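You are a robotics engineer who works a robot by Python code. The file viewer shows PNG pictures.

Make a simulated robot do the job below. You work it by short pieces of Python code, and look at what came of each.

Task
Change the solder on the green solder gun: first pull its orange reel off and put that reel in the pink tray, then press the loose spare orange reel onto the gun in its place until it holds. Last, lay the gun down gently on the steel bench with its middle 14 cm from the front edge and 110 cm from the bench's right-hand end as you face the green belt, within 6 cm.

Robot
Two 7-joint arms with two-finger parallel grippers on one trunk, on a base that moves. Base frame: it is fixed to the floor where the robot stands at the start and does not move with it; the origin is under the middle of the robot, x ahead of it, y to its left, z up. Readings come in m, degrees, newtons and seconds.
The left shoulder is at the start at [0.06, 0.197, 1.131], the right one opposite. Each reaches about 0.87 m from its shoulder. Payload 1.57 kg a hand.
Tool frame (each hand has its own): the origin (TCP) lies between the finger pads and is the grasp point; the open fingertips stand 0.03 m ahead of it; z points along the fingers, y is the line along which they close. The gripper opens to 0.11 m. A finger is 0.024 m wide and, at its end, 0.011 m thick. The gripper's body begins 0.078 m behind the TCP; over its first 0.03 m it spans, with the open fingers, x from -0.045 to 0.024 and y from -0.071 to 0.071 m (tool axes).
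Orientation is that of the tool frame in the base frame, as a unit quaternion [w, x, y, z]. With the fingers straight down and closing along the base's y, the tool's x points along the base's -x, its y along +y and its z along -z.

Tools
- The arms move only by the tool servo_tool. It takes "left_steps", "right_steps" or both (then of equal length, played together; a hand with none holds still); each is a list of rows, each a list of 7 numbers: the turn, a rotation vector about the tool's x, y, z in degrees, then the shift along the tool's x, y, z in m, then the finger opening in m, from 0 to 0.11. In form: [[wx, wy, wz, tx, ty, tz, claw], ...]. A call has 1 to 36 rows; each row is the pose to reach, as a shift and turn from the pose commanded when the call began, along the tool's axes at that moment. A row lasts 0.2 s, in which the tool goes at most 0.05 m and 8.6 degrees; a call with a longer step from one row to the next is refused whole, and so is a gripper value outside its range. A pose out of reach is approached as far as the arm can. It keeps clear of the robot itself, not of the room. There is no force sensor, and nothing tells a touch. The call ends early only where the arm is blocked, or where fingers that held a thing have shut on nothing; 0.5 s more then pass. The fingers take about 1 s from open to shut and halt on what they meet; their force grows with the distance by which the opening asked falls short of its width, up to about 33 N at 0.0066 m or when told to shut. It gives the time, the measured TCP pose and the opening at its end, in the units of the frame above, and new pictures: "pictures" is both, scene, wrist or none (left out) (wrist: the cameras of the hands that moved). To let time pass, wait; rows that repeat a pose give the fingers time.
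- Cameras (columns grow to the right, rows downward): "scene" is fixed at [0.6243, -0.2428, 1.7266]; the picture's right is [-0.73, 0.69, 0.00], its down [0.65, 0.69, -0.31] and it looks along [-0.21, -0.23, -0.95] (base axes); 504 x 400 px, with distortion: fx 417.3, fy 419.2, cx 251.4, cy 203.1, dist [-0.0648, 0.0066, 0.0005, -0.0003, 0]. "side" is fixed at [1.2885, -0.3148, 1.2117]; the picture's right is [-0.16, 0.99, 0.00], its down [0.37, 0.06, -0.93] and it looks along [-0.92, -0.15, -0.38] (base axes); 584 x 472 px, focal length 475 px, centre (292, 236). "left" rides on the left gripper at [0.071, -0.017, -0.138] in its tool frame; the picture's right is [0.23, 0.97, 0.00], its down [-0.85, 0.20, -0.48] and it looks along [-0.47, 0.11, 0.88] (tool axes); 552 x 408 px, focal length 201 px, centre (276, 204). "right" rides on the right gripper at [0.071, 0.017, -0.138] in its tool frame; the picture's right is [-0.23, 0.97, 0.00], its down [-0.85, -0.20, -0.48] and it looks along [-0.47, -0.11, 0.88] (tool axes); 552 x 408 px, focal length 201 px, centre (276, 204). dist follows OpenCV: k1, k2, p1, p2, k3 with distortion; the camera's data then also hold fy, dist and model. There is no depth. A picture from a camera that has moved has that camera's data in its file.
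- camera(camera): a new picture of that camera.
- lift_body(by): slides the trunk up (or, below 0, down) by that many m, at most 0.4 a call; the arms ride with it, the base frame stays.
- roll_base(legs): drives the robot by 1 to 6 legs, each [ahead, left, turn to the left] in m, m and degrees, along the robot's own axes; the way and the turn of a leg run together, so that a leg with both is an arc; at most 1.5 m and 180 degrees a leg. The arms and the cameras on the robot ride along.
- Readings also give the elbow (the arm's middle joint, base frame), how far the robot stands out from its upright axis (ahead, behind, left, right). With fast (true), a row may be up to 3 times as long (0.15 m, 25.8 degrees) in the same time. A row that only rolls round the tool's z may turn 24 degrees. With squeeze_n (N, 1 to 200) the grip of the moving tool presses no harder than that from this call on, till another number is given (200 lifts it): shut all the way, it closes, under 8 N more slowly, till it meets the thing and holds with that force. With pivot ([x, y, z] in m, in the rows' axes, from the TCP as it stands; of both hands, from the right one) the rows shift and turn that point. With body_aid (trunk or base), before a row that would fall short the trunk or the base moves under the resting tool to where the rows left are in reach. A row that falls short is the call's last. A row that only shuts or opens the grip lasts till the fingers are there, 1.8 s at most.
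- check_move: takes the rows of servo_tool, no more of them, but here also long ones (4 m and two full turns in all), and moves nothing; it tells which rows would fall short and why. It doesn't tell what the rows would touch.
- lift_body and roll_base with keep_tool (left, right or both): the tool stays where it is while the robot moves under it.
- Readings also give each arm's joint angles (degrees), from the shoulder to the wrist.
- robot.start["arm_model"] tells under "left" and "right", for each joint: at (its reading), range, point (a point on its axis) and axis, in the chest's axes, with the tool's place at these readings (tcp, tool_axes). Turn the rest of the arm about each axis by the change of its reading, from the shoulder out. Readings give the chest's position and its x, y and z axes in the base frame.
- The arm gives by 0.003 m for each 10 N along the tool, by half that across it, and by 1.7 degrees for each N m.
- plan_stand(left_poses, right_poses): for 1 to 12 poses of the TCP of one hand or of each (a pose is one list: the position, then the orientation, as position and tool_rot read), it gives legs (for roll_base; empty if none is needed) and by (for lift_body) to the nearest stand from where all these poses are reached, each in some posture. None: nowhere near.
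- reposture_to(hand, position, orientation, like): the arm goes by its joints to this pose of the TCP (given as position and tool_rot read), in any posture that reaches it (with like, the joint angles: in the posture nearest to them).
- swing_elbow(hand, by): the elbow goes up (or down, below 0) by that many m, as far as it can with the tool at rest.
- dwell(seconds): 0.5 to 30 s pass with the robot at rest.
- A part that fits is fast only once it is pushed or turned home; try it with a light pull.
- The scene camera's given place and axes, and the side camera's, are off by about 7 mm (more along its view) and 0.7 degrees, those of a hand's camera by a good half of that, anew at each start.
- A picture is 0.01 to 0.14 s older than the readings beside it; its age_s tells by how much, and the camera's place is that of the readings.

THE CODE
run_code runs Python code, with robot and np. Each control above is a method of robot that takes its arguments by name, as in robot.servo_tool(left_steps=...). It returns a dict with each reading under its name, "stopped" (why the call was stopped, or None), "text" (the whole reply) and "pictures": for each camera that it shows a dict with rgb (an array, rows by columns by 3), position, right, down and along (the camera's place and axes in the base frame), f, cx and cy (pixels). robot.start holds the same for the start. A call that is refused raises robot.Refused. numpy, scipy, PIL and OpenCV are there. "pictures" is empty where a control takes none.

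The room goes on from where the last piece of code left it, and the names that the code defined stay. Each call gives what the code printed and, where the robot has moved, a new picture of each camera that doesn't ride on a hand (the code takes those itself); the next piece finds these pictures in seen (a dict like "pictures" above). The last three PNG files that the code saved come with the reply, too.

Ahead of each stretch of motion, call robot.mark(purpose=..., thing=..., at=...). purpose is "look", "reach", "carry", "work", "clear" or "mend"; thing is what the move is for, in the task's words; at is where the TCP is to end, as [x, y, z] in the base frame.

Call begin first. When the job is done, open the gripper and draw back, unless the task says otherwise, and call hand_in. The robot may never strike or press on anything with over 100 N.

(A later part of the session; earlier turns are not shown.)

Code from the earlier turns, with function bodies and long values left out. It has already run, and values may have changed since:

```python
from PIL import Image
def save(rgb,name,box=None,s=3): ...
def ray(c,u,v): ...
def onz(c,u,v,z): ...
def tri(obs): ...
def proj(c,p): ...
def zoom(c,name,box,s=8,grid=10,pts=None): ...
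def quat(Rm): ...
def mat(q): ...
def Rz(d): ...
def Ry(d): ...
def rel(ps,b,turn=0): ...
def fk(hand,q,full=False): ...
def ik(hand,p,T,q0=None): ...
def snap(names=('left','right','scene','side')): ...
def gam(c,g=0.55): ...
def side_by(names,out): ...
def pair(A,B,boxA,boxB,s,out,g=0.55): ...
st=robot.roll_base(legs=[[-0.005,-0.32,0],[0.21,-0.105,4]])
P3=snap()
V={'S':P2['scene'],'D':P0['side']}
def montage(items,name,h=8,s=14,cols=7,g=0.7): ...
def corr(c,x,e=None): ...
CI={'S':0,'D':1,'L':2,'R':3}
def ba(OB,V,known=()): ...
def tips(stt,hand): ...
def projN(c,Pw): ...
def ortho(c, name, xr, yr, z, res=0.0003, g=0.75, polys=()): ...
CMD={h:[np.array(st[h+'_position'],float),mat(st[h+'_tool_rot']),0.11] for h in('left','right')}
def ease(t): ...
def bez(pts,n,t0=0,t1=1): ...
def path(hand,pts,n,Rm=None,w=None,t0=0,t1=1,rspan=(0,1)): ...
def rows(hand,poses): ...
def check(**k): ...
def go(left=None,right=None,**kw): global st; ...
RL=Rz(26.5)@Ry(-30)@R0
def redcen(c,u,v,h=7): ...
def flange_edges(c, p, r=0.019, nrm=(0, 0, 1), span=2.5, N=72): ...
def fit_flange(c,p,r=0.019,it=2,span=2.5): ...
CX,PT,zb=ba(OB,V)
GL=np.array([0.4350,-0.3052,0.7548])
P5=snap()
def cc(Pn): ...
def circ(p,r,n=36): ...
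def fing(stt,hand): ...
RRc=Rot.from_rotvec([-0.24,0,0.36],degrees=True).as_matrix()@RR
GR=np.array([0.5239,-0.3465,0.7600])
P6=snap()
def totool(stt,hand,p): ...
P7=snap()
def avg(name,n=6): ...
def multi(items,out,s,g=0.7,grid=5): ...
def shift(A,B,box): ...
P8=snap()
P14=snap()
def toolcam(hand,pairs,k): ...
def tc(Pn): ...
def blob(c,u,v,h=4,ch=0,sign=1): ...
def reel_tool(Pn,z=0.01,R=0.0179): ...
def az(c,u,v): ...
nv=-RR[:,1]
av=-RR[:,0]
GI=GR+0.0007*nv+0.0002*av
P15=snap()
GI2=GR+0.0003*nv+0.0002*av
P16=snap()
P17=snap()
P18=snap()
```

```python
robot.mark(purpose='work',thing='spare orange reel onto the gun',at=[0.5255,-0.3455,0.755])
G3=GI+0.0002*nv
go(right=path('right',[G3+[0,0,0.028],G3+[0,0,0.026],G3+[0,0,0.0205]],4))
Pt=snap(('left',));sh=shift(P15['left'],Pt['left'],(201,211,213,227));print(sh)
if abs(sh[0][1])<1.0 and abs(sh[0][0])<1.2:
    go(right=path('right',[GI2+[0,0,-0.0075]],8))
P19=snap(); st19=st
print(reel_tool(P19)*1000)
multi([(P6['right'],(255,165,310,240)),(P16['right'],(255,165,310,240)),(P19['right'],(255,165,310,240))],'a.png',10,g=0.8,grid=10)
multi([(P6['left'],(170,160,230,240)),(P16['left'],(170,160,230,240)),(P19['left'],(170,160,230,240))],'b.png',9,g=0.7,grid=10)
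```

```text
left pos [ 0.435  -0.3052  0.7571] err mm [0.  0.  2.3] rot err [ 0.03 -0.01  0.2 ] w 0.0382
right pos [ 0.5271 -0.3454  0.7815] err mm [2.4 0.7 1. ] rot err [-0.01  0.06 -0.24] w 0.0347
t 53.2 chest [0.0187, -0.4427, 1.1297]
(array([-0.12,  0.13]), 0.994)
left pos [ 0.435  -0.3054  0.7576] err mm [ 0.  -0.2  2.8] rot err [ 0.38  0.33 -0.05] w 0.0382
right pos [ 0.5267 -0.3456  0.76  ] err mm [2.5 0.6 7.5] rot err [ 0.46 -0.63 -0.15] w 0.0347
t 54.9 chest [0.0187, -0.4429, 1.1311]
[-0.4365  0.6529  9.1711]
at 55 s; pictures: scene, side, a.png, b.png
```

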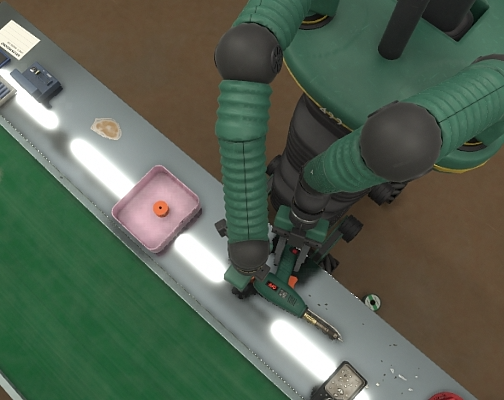

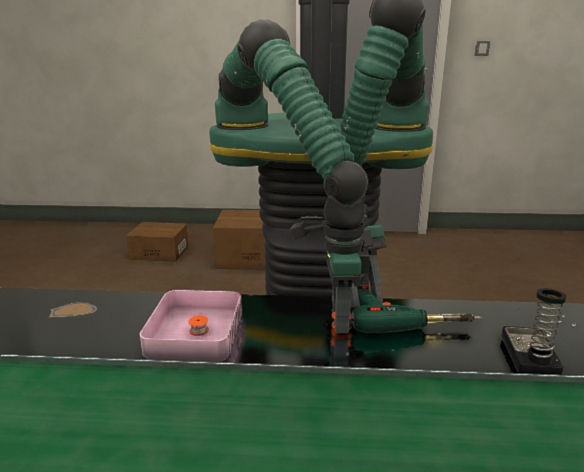

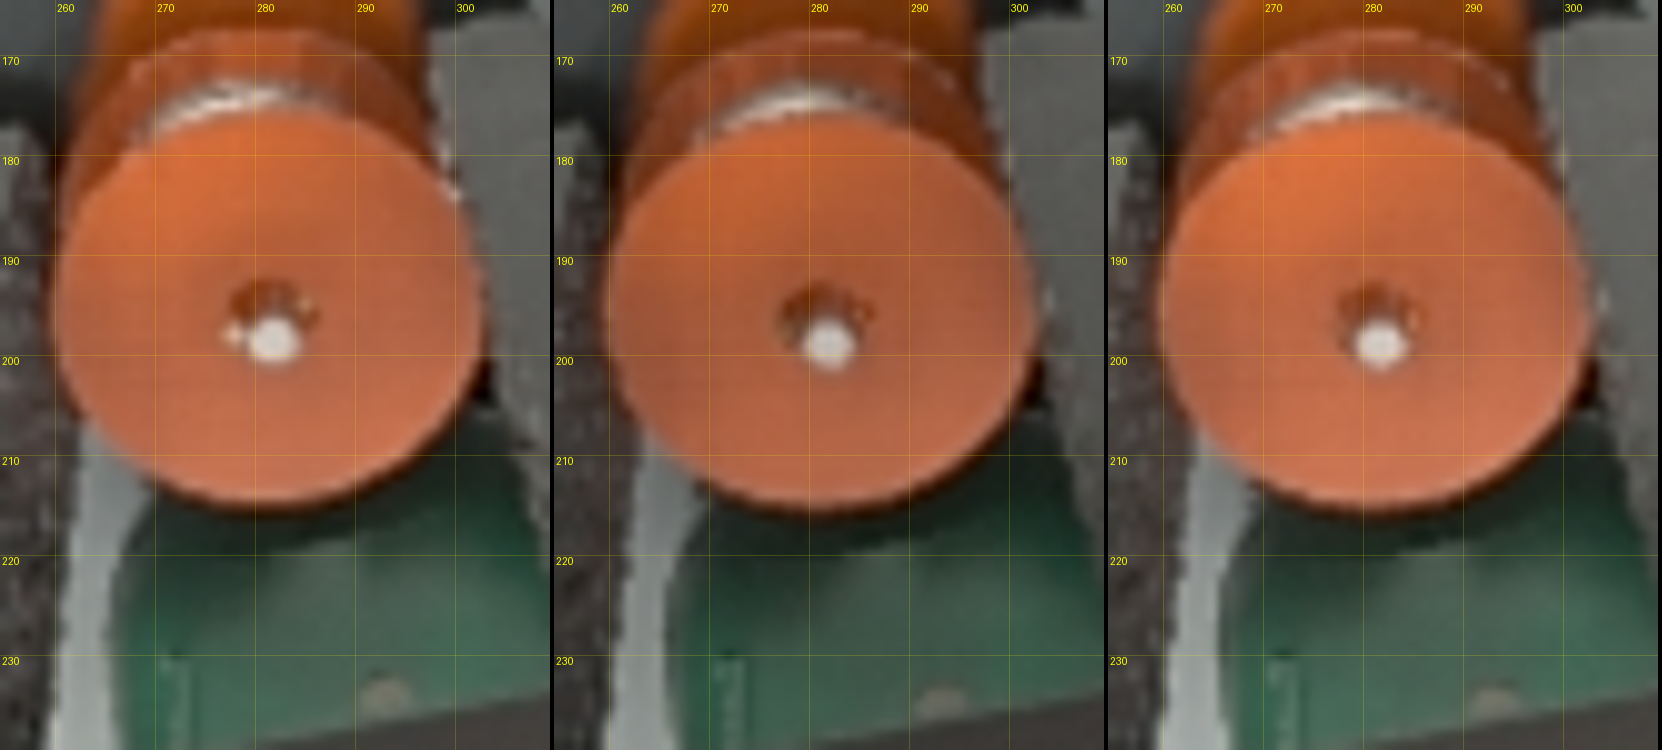

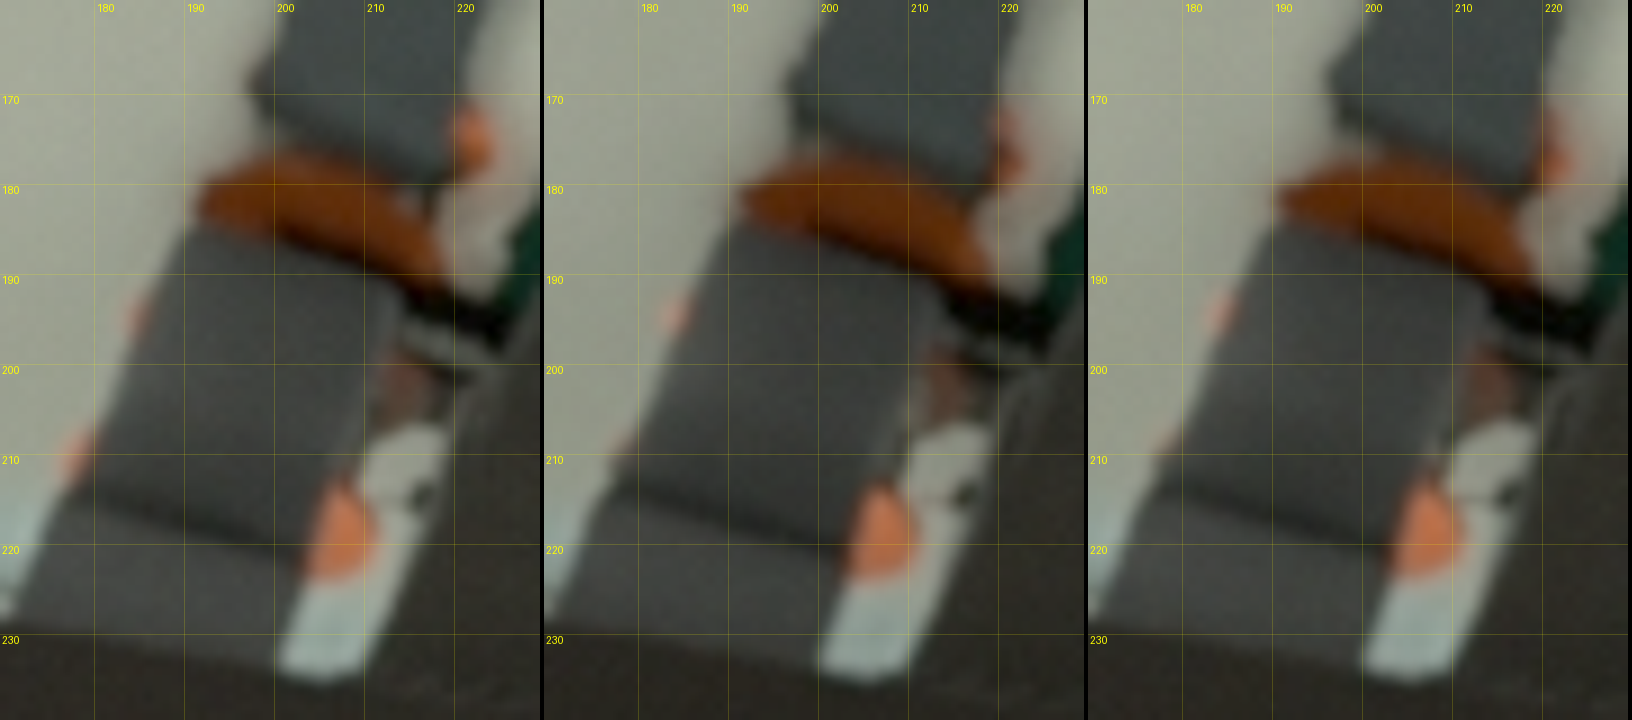

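```python
robot.mark(purpose='work',thing='spare orange reel on the gun (light pull)',at=[0.5255,-0.3455,0.761])
go(right=path('right',[GI2+[0,0,0.0005]],5))
P20=snap(); st20=st
multi([(P6['right'],(255,165,310,240)),(P19['right'],(255,165,310,240)),(P20['right'],(255,165,310,240))],'a.png',10,g=0.8,grid=10)
multi([(P6['left'],(195,190,225,235)),(P8['left'],(195,190,225,235)),(P19['left'],(195,190,225,235)),(P20['left'],(195,190,225,235))],'b.png',13,g=0.9,grid=5)
for nm,Pn in(('8',P8),('19',P19),('20',P20)):
    print(nm,'flange',shift(P6['left'],Pn['left'],(203,216,214,228)),'guide',shift(P6['left'],Pn['left'],(213,208,222,222)))
for nm,box in(('body',(356,303,425,335)),('tip',(430,310,485,325))): print(nm,shift(P18['side'],P20['side'],box))
```

```text
left pos [ 0.4349 -0.3049  0.758 ] err mm [-0.1  0.3  3.2] rot err [0.17 0.02 0.12] w 0.0382
right pos [ 0.5258 -0.3459  0.7601] err mm [ 1.6  0.3 -0.4] rot err [-0.09 -0.76 -0.31] w 0.0347
t 56.0 chest [0.0189, -0.4423, 1.1303]
8 flange (array([-0.47,  0.7 ]), 0.982) guide (array([0.12, 0.1 ]), 0.994)
19 flange (array([-0.14, -0.21]), 0.995) guide (array([-0.09, -0.28]), 0.998)
20 flange (array([-0.09, -0.51]), 0.991) guide (array([-0.05, -0.53]), 0.997)
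body (array([-0.08, -0.01]), 0.991)
tip (array([0.24, 0.09]), 0.96)
at 56 s; pictures: scene, side, a.png, b.png
```

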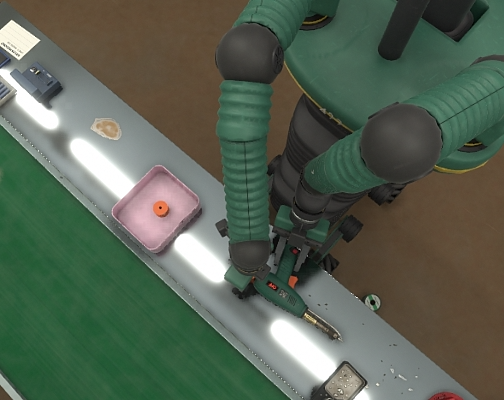

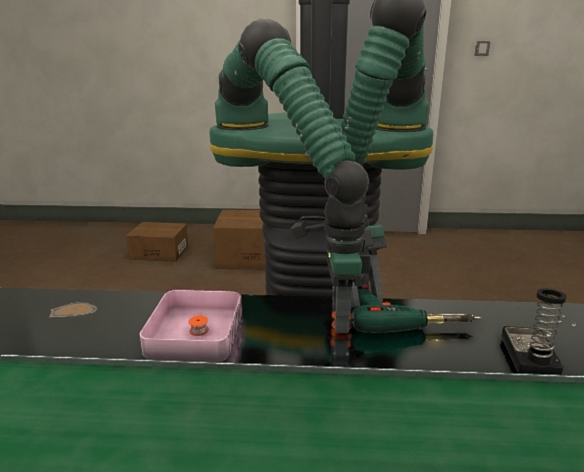

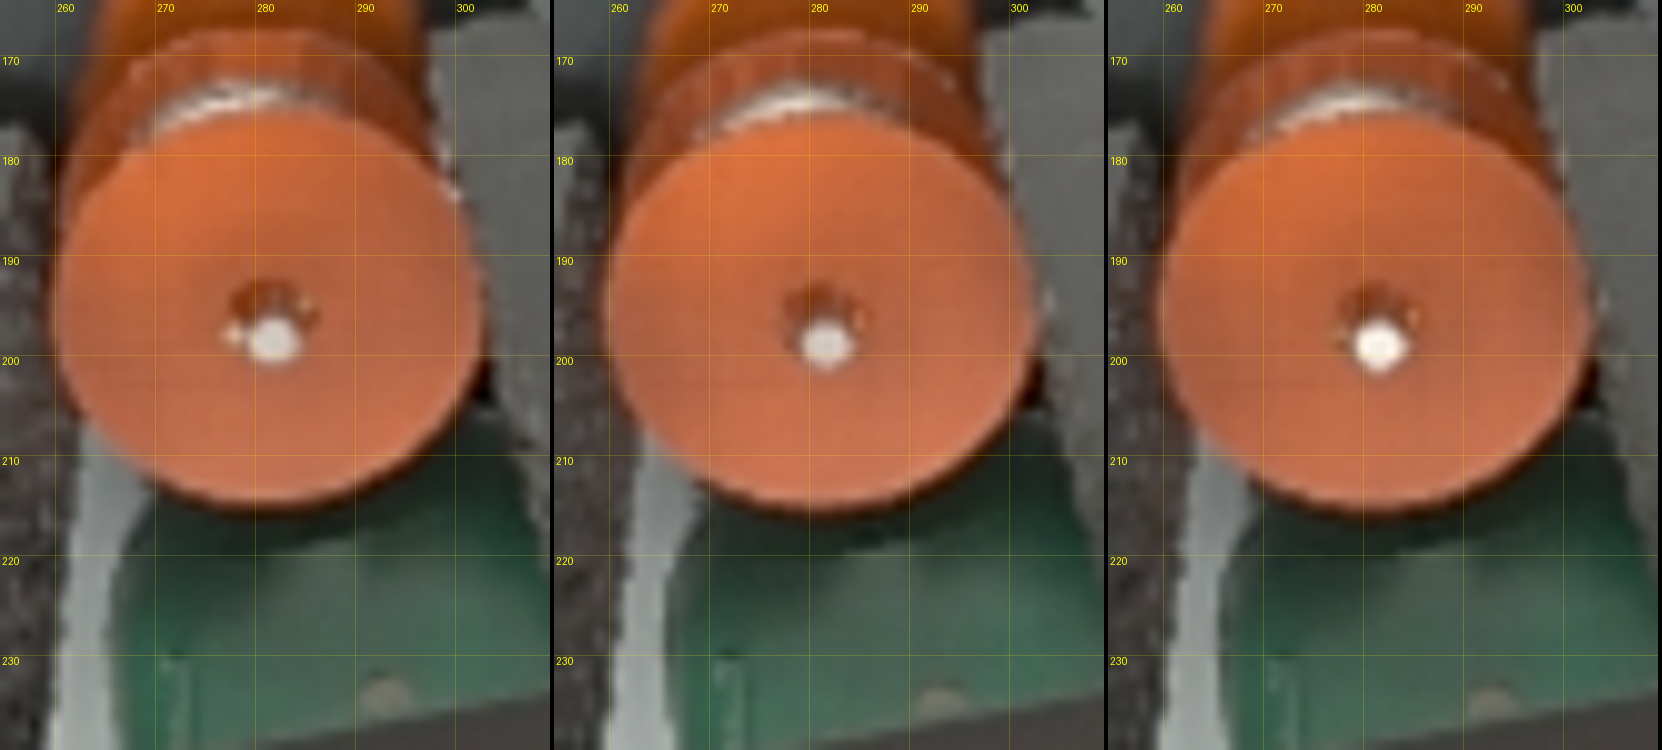

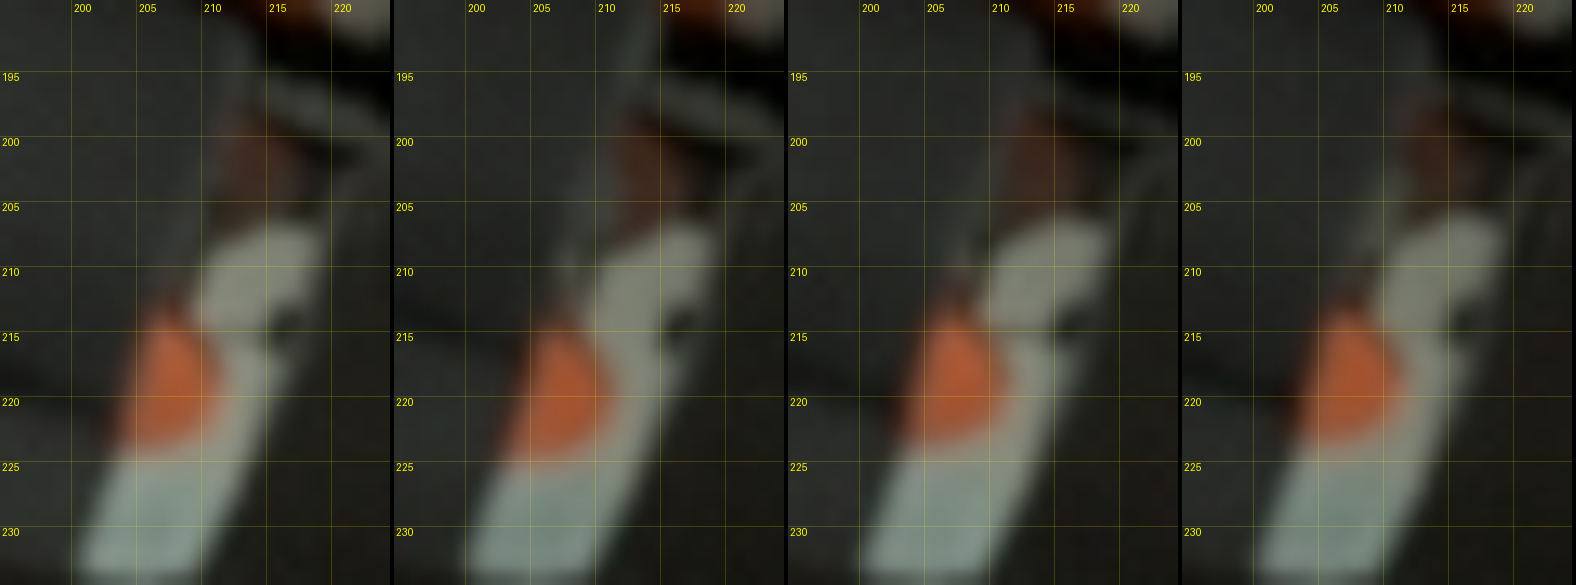

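```python
robot.mark(purpose='clear',thing='spare orange reel on the gun',at=[0.47,-0.64,0.90])
go(right=[(CMD['right'][0].copy(),RRc,0.054)])
P21=snap(); st21=st
A21=avg('left',8)
multi([(P5['right'],(255,145,320,220)),(P21['right'],(250,165,315,240))],'a.png',12,g=0.8,grid=10)
def enh(c,box):
    a=np.asarray(c['rgb']).astype(float)[...,1];m=a[207:212,213:218].mean();d=dict(c);d['rgb']=np.repeat(np.clip((a/m-0.65)/0.45,0,1)[...,None]*255,3,2);return (d,box)
bx=(203,202,223,226)
multi([enh(c,bx) for c in(P5['left'],P7['left'],P8['left'],P19['left'],P20['left'],A21)],'b.png',13,g=1,grid=50)
print('flange',shift(P6['left'],A21,(206,216,214,228)),'guide',shift(P6['left'],A21,(213,208,222,222)))
```

```text
left pos [ 0.4348 -0.3051  0.7577] err mm [-0.2  0.1  2.9] rot err [ 0.3  -0.2   0.27] w 0.0382
right pos [ 0.5254 -0.3456  0.7617] err mm [1.2 0.6 1.2] rot err [-0.07 -0.19 -0.31] w 0.0538
t 56.6 chest [0.0189, -0.4422, 1.1304]
left [0. 0. 0.] 3.2192453039259634
flange (array([ 0.12, -0.77]), 0.922) guide (array([-0.11, -0.62]), 0.996)
at 57 s; pictures: scene, side, a.png, b.png
```

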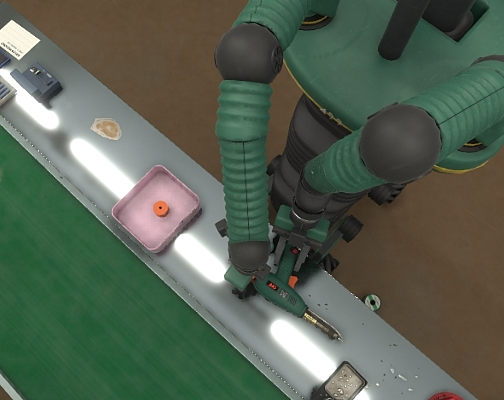

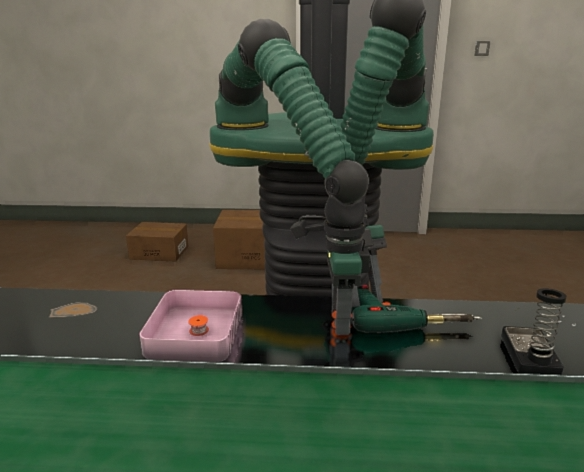

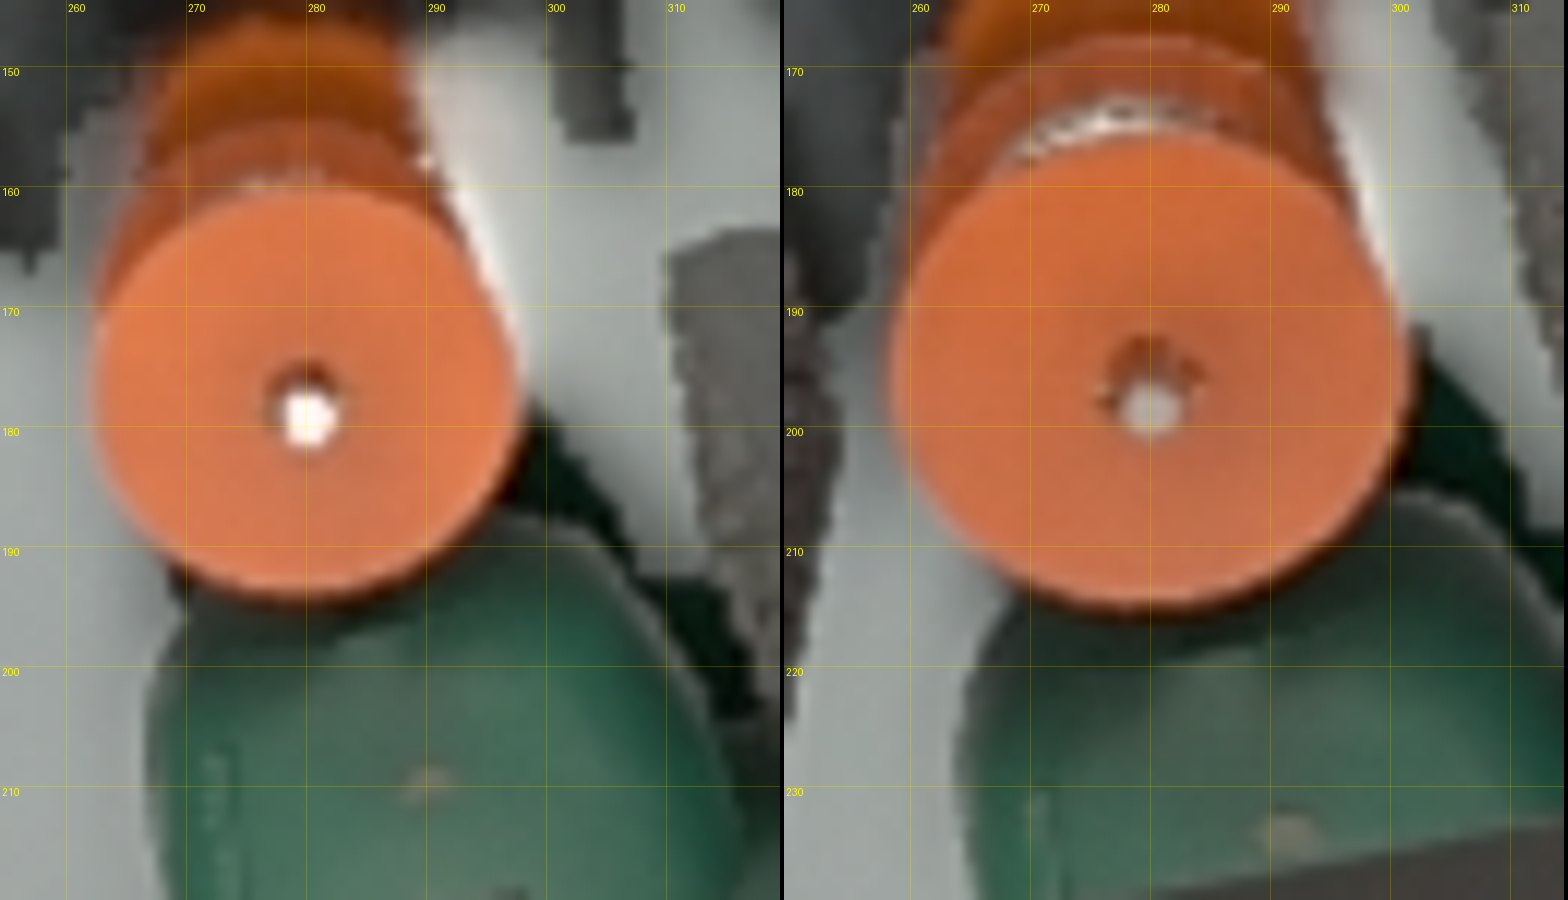

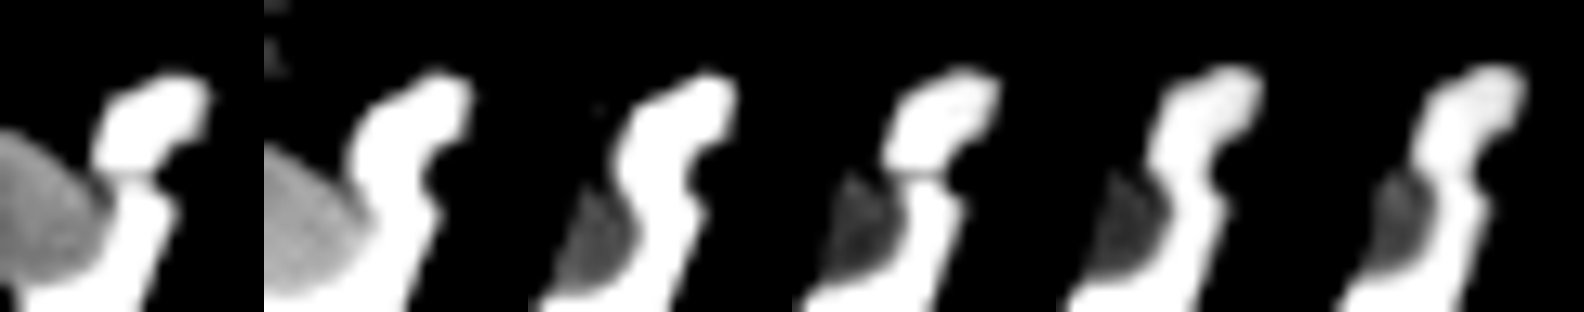

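```python
A21=avg('left',24)
for nm,c in(('5',P5['left']),('6',P6['left']),('7',P7['left']),('8',P8['left']),('16',P16['left']),('17',P17['left']),('19',P19['left']),('20',P20['left']),('21',A21)):
    a=np.asarray(c['rgb']).astype(float)[...,1];m=a[226:230,206:209].mean()
    print(nm,np.round(100*a[209:221,212]/m).astype(int),np.round(100*a[209:221,213]/m).astype(int))
def enh(c,box):
    a=np.asarray(c['rgb']).astype(float)[...,1];m=a[226:230,206:209].mean();d=dict(c);d['rgb']=np.repeat(np.clip((a/m-0.45)/0.6,0,1)[...,None]*255,3,2);return (d,box)
bx=(203,202,223,226)
multi([enh(c,bx) for c in(P6['left'],P8['left'],P19['left'],P20['left'],A21)],'b.png',16,g=1,grid=50)
AR=avg('right',10);AD=avg('side',10)
multi([(c,(270,195,312,230)) for c in(P6['right'],P19['right'],AR)],'a.png',13,g=0.5,grid=50)
multi([(c,(335,303,365,335)) for c in(P6['side'],P8['side'],P19['side'],AD)],'c.png',13,g=0.6,grid=50)
```

```text
left [0. 0. 0.] 3.3804419476525
5 [74 86 92 93 92 88 79 81 85 85 89 92] [81 90 91 91 93 88 79 84 95 97 97 97]
6 [74 87 92 92 93 88 81 81 84 82 85 89] [82 90 90 91 93 87 80 85 93 95 95 95]
7 [62 84 94 93 94 95 95 95 95 92 90 91] [73 89 91 91 94 95 97 97 97 98 98 97]
8 [61 86 94 96 96 96 96 96 94 91 88 88] [72 89 95 95 95 95 96 97 99 98 99 97]
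16 [81 90 92 93 93 88 81 86 90 88 89 90] [84 90 90 90 93 89 80 87 95 98 97 97]
17 [ 40  56  84 102 108 108 107 108 109 110 110 110] [ 45  67  91 104 108 107 105 106 108 109 109 109]
19 [79 88 92 91 92 87 76 85 90 86 86 90] [86 89 88 90 92 87 77 87 96 96 95 94]
20 [83 90 92 92 93 92 88 88 86 84 88 91] [86 89 89 91 92 89 88 92 96 95 94 94]
21 [83 90 91 92 92 90 88 87 86 85 88 91] [87 90 91 91 91 89 88 93 95 94 93 92]
right [0. 0. 0.] 3.6094085968314706
side [0. 0. 0.] 0.7390114917207328
at 57 s; pictures: b.png, a.png, c.png
```

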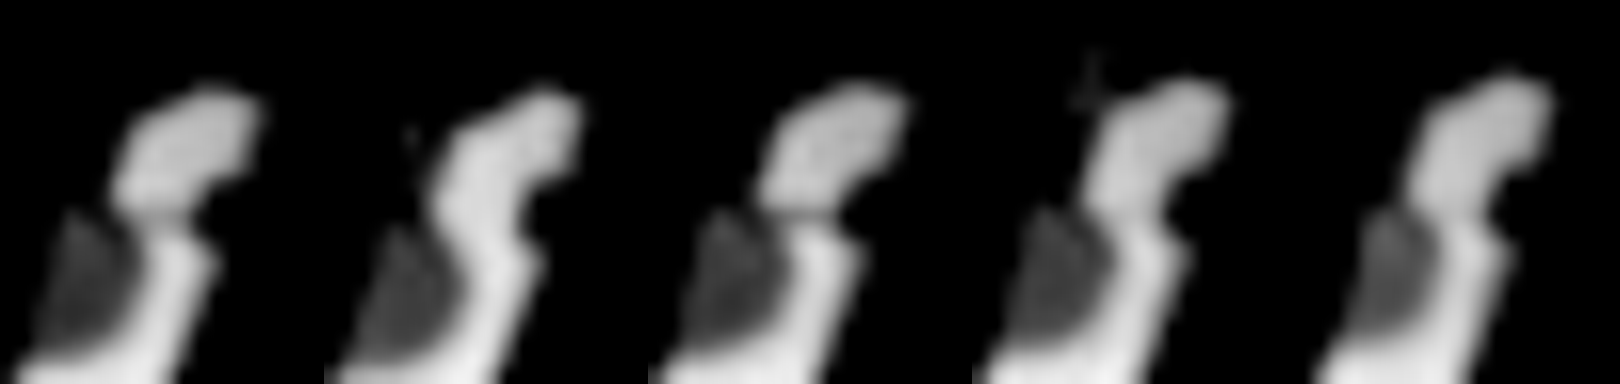

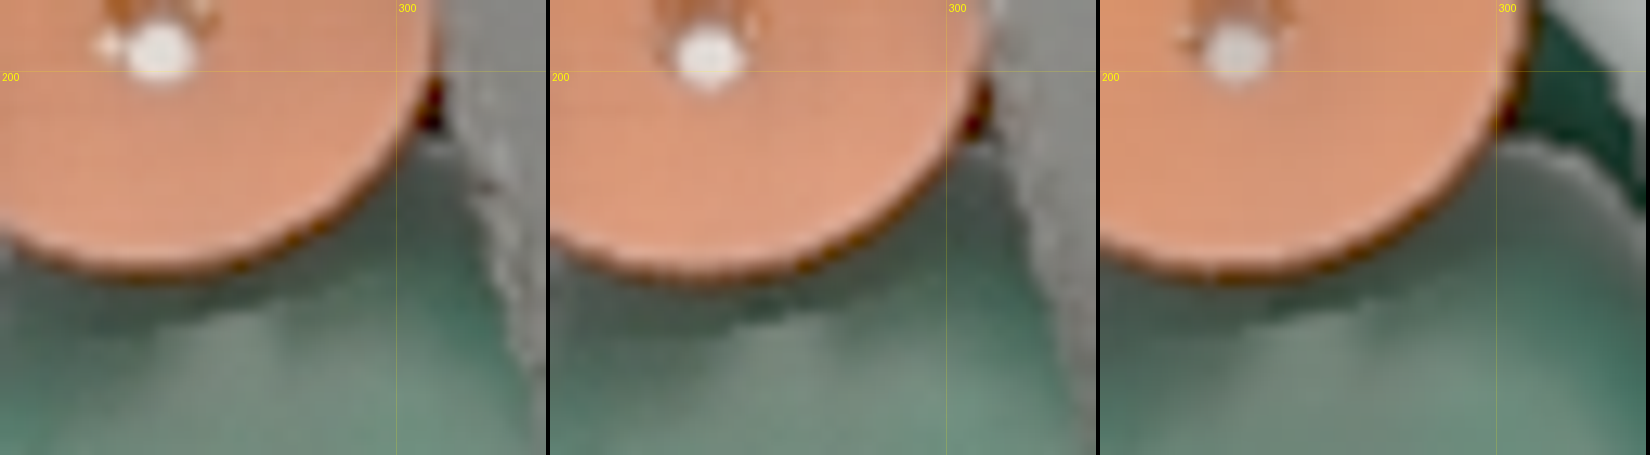

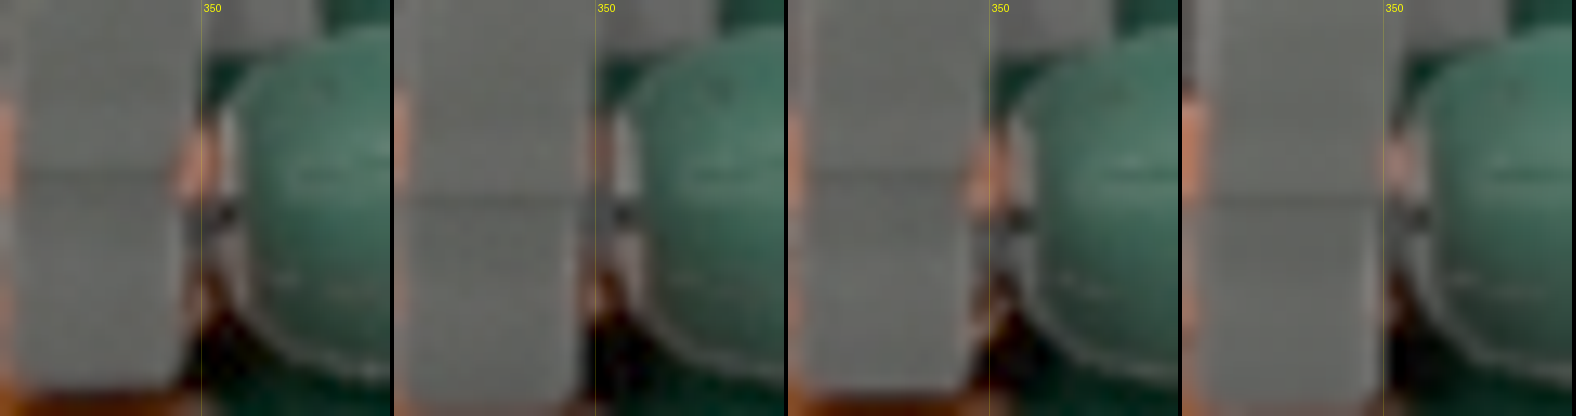

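```python
C={k:corr(V[k],CX[CI[k[0]]]) for k in V}
E=np.array([onz(C['S'],u,v,zb) for u,v in [(128,105),(214,177),(272,226),(356,297),(10,5),(29.5,22)]]+[onz(C['L0'],u,v,zb) for u,v in [(90,68.5),(195,84.5),(255,93)]]+[onz(C['R0'],u,v,zb) for u,v in [(0,268),(96,239),(550,95)]])
k,b=np.polyfit(E[:,1],E[:,0],1);eu=np.array([k,1,0])/np.hypot(k,1);en=np.array([eu[1],-eu[0],0])
cor=PT['corner'].copy();cor[0]=k*cor[1]+b;TARGET=cor+1.10*eu+0.14*en
dv=np.r_[TARGET[:2]-[0.479,-0.249],0];print(TARGET,dv)
FL=GL+dv+[0,0,0.001]
N=26
r0=CMD['right'][0].copy()
pr=path('right',[r0+[0,0,0.085],[0.52,-0.45,0.90],[0.42,-0.68,0.93]],N,None,None,t1=0.56)
pl=path('left',[GL+[0,0,0.04],FL+[0,0,0.04],FL+[0,0,0.006]],N-4,t0=0.33)
pl+=[(FL+[0,0,z],RL,0.0) for z in(0.004,0.0023,0.001,0)]
for a_,b_ in zip(pl,pr): print(a_[0],b_[0])
res=robot.check_move(left_steps=rows('left',pl),right_steps=rows('right',pr))['text'];print(res)
if res.startswith('every row'):
    robot.mark(purpose='carry',thing='green solder gun to its place on the bench',at=[float(x) for x in FL])
    go(left=pl,right=pr)
    P22=snap();st22=st;A22=avg('left',12)
    print(st['left_joint angles'])
    multi([(P5['left'],(165,158,230,235)),(A22,(165,158,230,235))],'a.png',12,grid=50)
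    multi([(avg('side',6),(240,280,450,370))],'b.png',7,grid=50)
```

```text
[ 0.5416 -0.3485  0.7189] [ 0.0626 -0.0995  0.    ]
[ 0.435  -0.3052  0.7548] [ 0.5242 -0.3464  0.7654]
[ 0.435  -0.3052  0.7548] [ 0.524  -0.3481  0.7796]
[ 0.435  -0.3052  0.7548] [ 0.5233 -0.3555  0.8015]
[ 0.435  -0.3052  0.7548] [ 0.5209 -0.3729  0.8268]
[ 0.435  -0.3052  0.7548] [ 0.5156 -0.4008  0.8506]
[ 0.435  -0.3052  0.7548] [ 0.5071 -0.4365  0.8706]
[ 0.435  -0.3052  0.7548] [ 0.496  -0.4764  0.8867]
[ 0.435  -0.3052  0.7557] [ 0.4829 -0.5176  0.8993]
[ 0.4353 -0.3057  0.7596] [ 0.469  -0.5577  0.9092]
[ 0.4368 -0.3081  0.7658] [ 0.4552 -0.5945  0.9166]
[ 0.4404 -0.3137  0.7727] [ 0.4426 -0.6263  0.9222]
[ 0.4459 -0.3225  0.7785] [ 0.4321 -0.6516  0.9261]
[ 0.4527 -0.3333  0.7827] [ 0.4246 -0.6693  0.9286]
[ 0.4604 -0.3455  0.7852] [ 0.4206 -0.6786  0.9298]
[ 0.4683 -0.3582  0.7861] [ 0.42 -0.68  0.93]
[ 0.4762 -0.3707  0.7854] [ 0.42 -0.68  0.93]
[ 0.4835 -0.3823  0.7831] [ 0.42 -0.68  0.93]
[ 0.4897 -0.3922  0.7792] [ 0.42 -0.68  0.93]
[ 0.4943 -0.3995  0.7739] [ 0.42 -0.68  0.93]
[ 0.4968 -0.4035  0.7679] [ 0.42 -0.68  0.93]
[ 0.4975 -0.4046  0.7634] [ 0.42 -0.68  0.93]
[ 0.4976 -0.4047  0.7618] [ 0.42 -0.68  0.93]
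[ 0.4976 -0.4047  0.7598] [ 0.42 -0.68  0.93]
[ 0.4976 -0.4047  0.7581] [ 0.42 -0.68  0.93]
[ 0.4976 -0.4047  0.7568] [ 0.42 -0.68  0.93]
[ 0.4976 -0.4047  0.7558] [ 0.42 -0.68  0.93]
every row is in reach
left pos [ 0.4972 -0.4039  0.7582] err mm [-0.4  0.8  2.4] rot err [-0.19 -0.06  0.14] w 0.0382
right pos [ 0.4217 -0.6791  0.9304] err mm [1.7 0.9 0.4] rot err [-0.01  0.06 -0.31] w 0.0538
t 62.1 chest [0.0186, -0.4429, 1.1302]
left [0. 0. 0.] 3.8952600155102926
[-12.9, 64.1, 28.5, 108.2, -106.5, 47.7, 146.0]
side [0. 0. 0.] 0.6945613074697073
at 62 s; pictures: scene, side, a.png, b.png
```

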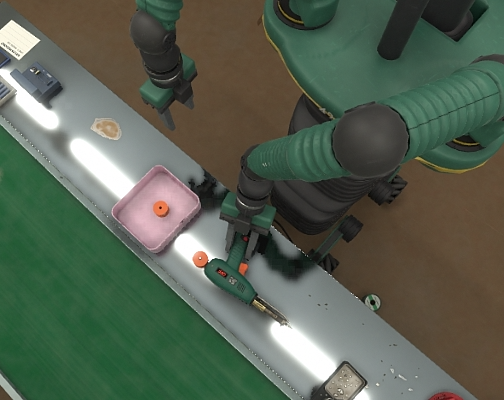

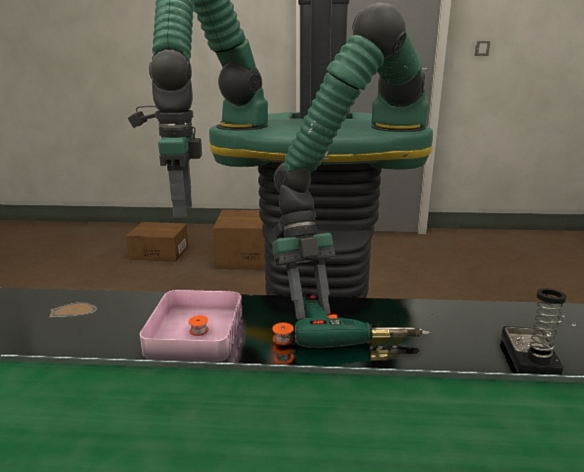

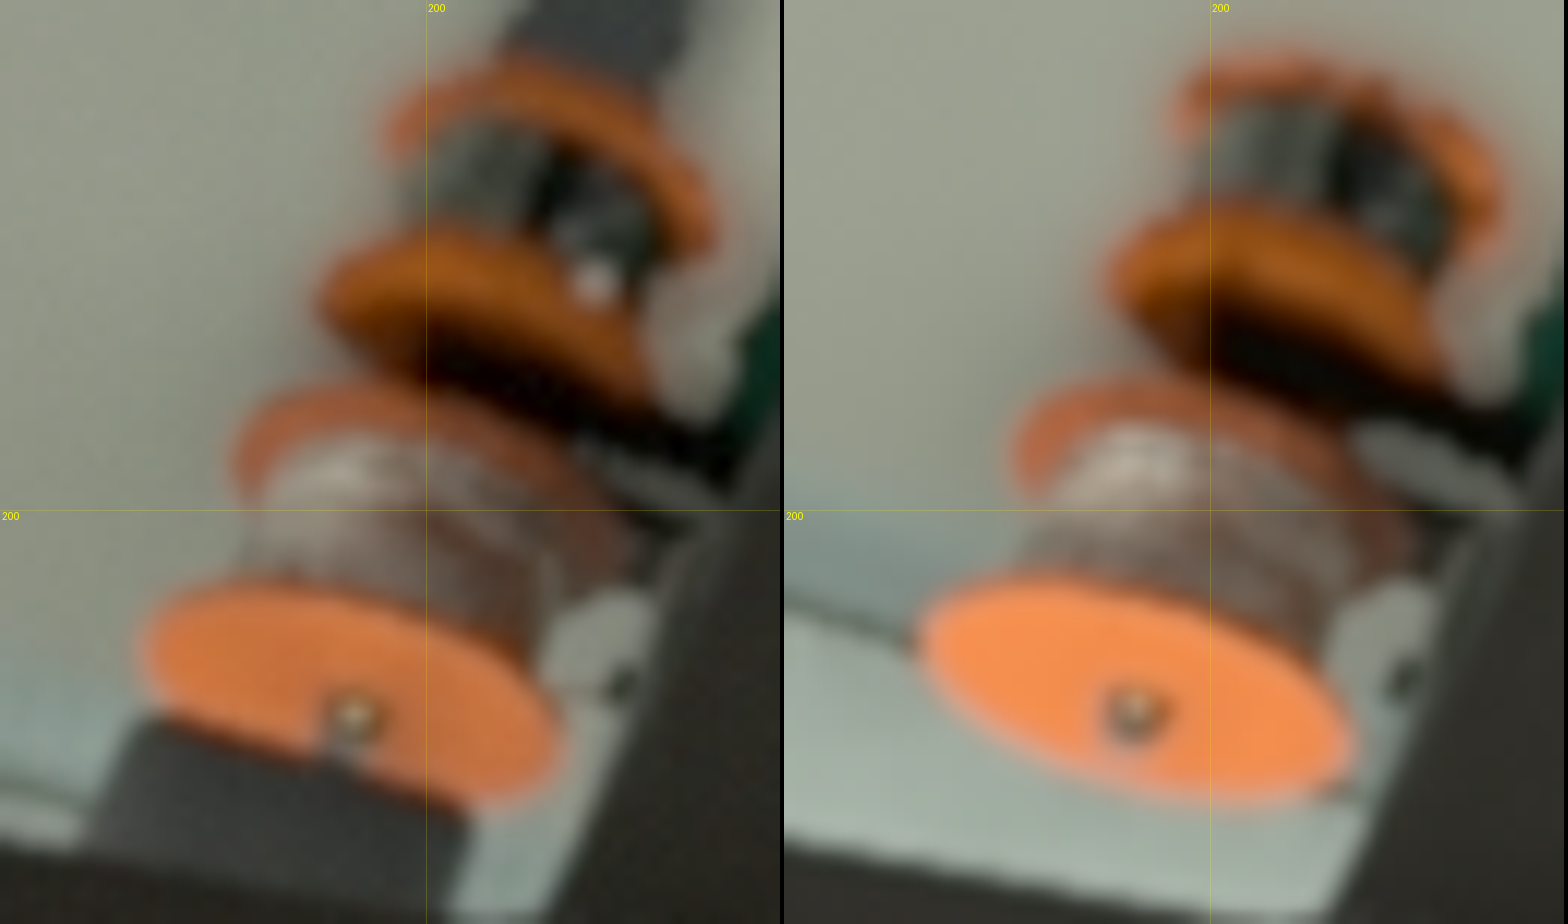

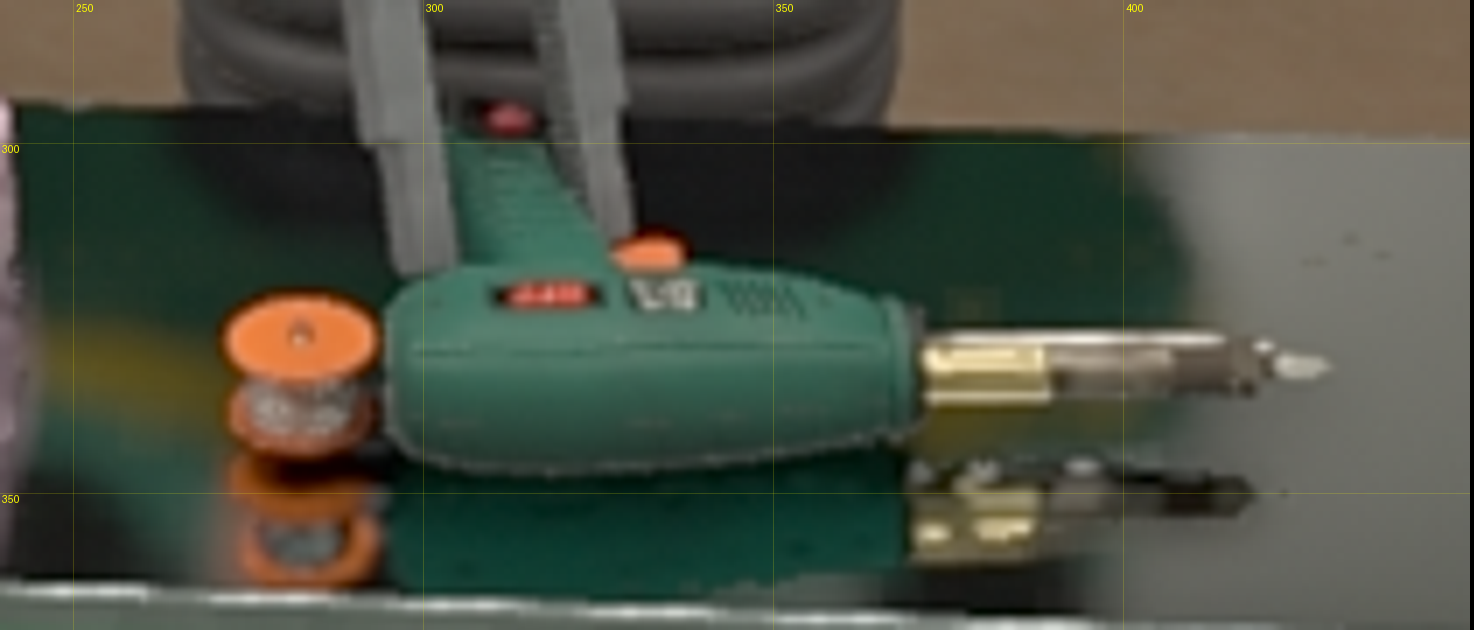

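```python
a=A22['rgb'][...,1];m=a[209:212,213:216].mean();print(np.round(100*a[209:221,212]/m),np.round(100*a[209:221,213]/m))
print('flange',shift(P5['left'],A22,(198,206,214,222)),'guide',shift(P5['left'],A22,(213,208,222,218)),'pin',shift(P5['left'],A22,(189,213,199,220)))
FL2=FL-[0,0,0.0015]
robot.mark(purpose='carry',thing='green solder gun to its place on the bench',at=[float(x) for x in FL2])
go(left=[(FL-[0,0,0.001],RL,0.0),(FL2,RL,0.0),(FL2,RL,0.058)])
A23=avg('left',12)
multi([(P7['left'],(165,158,230,235)),(A23,(165,158,230,235))],'a.png',12,grid=50)
zoom(gam(A23,0.7),'b.png',(150,120,400,280),5,grid=0)
```

```text
[ 94. 101. 102. 103. 103. 101.  99.  99.  98.  99. 102. 104.] [ 98. 102. 102. 103. 103. 101. 100. 103. 103. 100.  97.  97.]
flange (array([ 0.02, -0.26]), 0.94) guide (array([-0.24, -0.56]), 0.995) pin (array([-0.17, -0.83]), 0.916)
left pos [ 0.4976 -0.4035  0.7549] err mm [0.  1.2 0.6] rot err [-0.07  0.08  0.07] w 0.0581
right pos [ 0.4217 -0.6791  0.9304] err mm [1.7 0.9 0.4] rot err [-0.01  0.06 -0.31] w 0.0538
t 63.2 chest [0.0186, -0.443, 1.1302]
left [0. 0. 0.] 3.444831744178
at 64 s; pictures: scene, side, a.png, b.png
```

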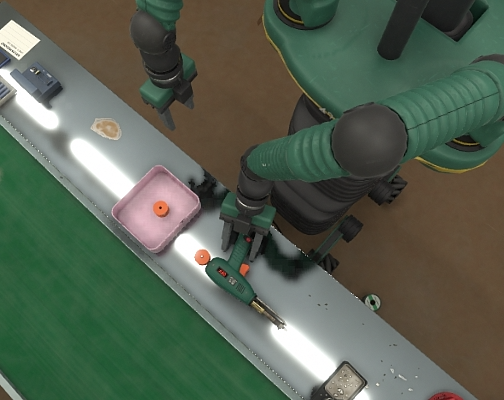

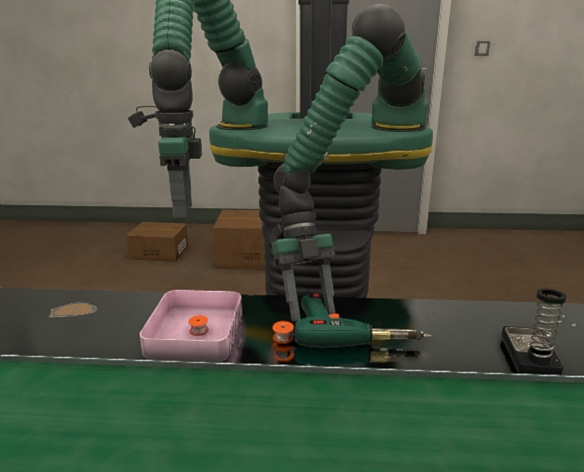

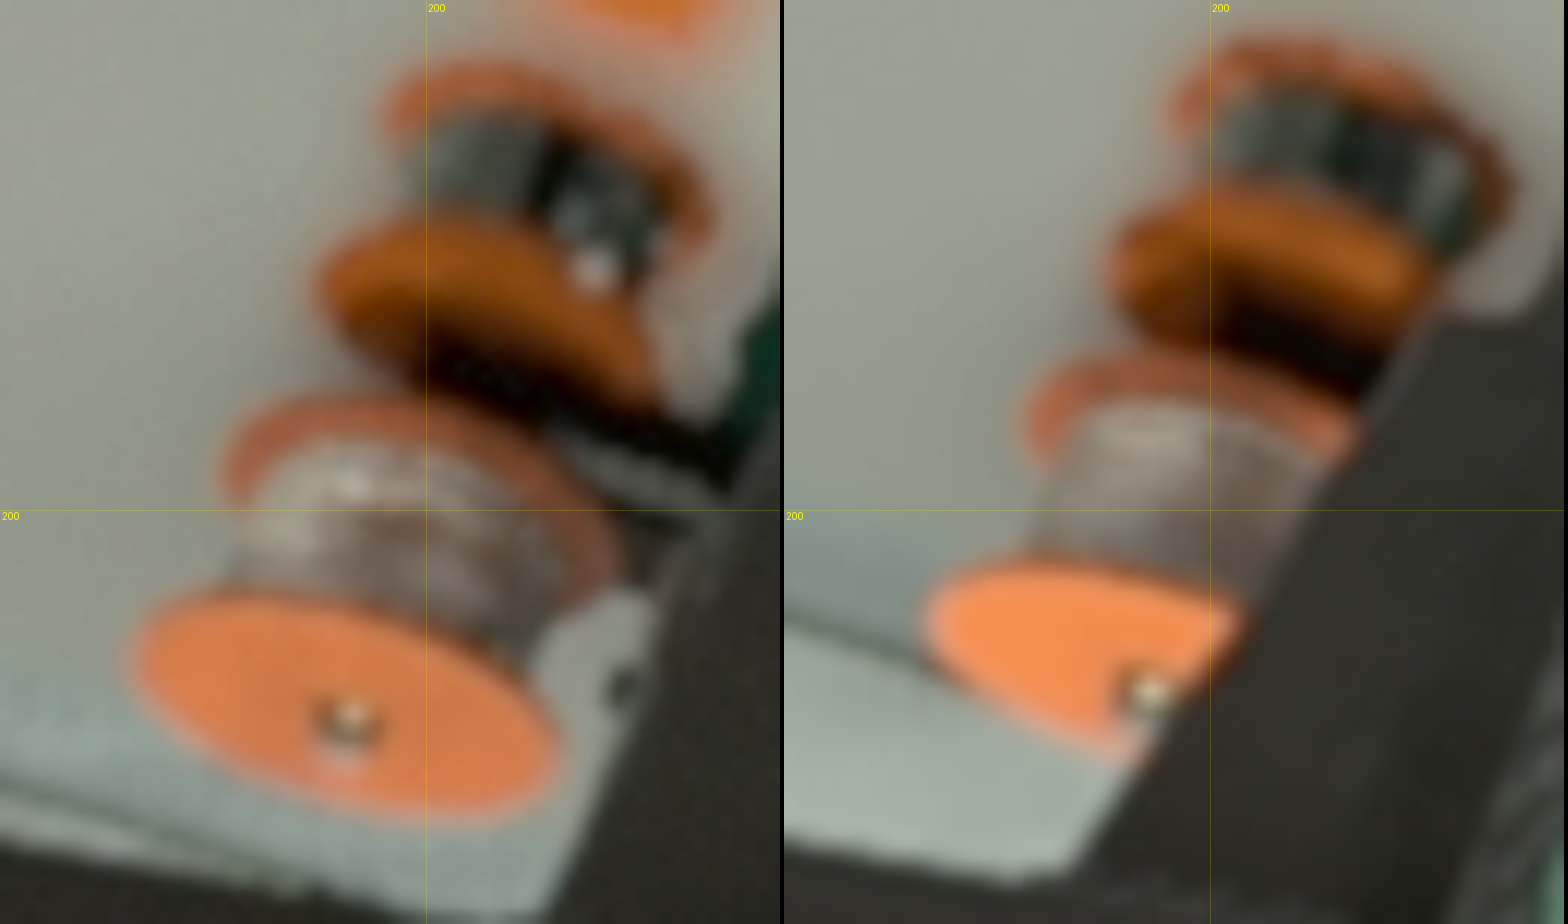

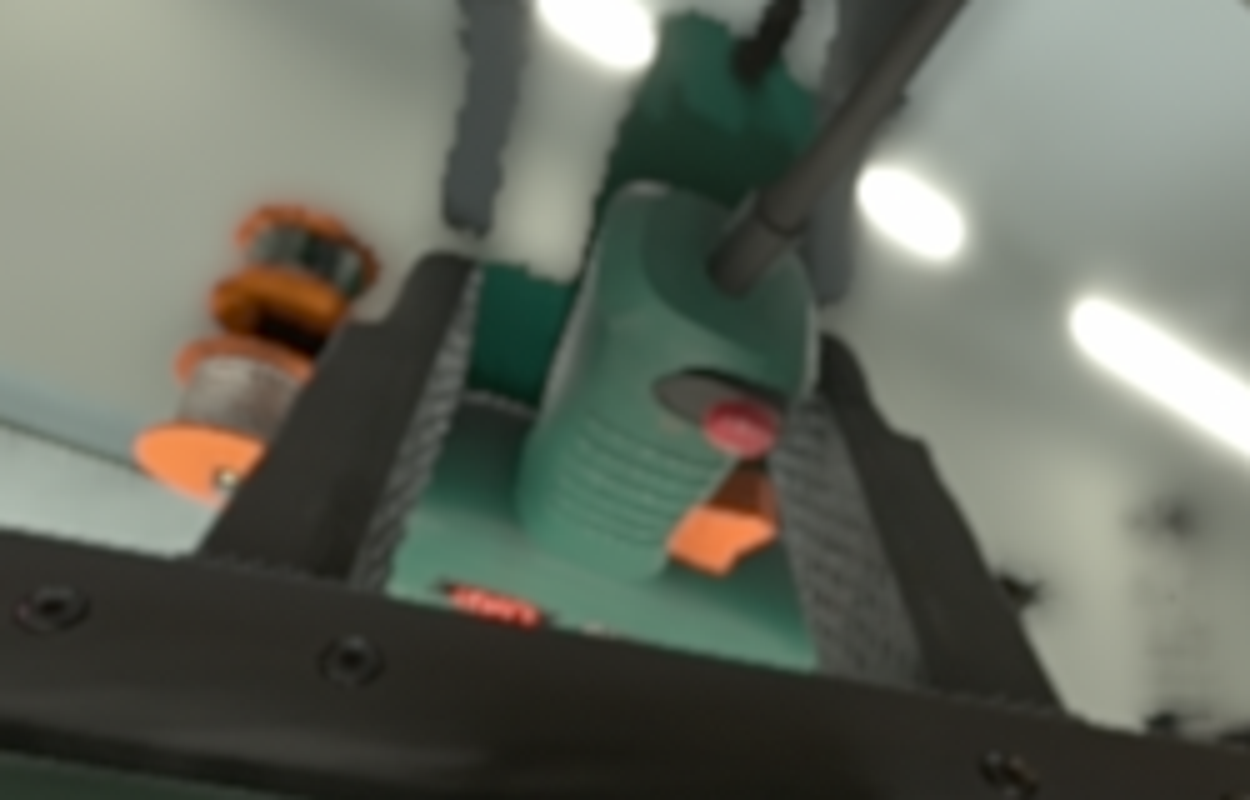

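```python
robot.mark(purpose='clear',thing='green solder gun',at=[0.43,-0.40,0.90])
go(left=path('left',[FL2-0.03*RL[:,2]],4,None,0.11))
A24=avg('left',16)
zoom(gam(A24,0.8),'b.png',(185,150,265,225),14,grid=10)
AS=avg('scene',6);AD=avg('side',6)
multi([(P3['scene'],(235,258,270,292)),(AS,(188,243,223,277))],'a.png',20,g=0.8,grid=50)
multi([(P3['side'],(328,303,363,338)),(P7['side'],(328,303,363,338)),(AD,(270,315,305,350))],'c.png',15,g=0.7,grid=50)
```

```text
left pos [ 0.4836 -0.4112  0.7807] err mm [-0.6  0.2  0.4] rot err [-0.07  0.08  0.07] w 0.1099
right pos [ 0.4216 -0.6792  0.9305] err mm [1.6 0.8 0.5] rot err [ 0.01 -0.1  -0.31] w 0.0538
t 65.3 chest [0.0184, -0.4431, 1.1302]
left [0. 0. 0.] 3.1691186171957084
scene [0. 0. 0.] 0.6796928037347673
side [0. 0. 0.] 0.694103261864287
at 65 s; pictures: scene, side, b.png, a.png, c.png
```

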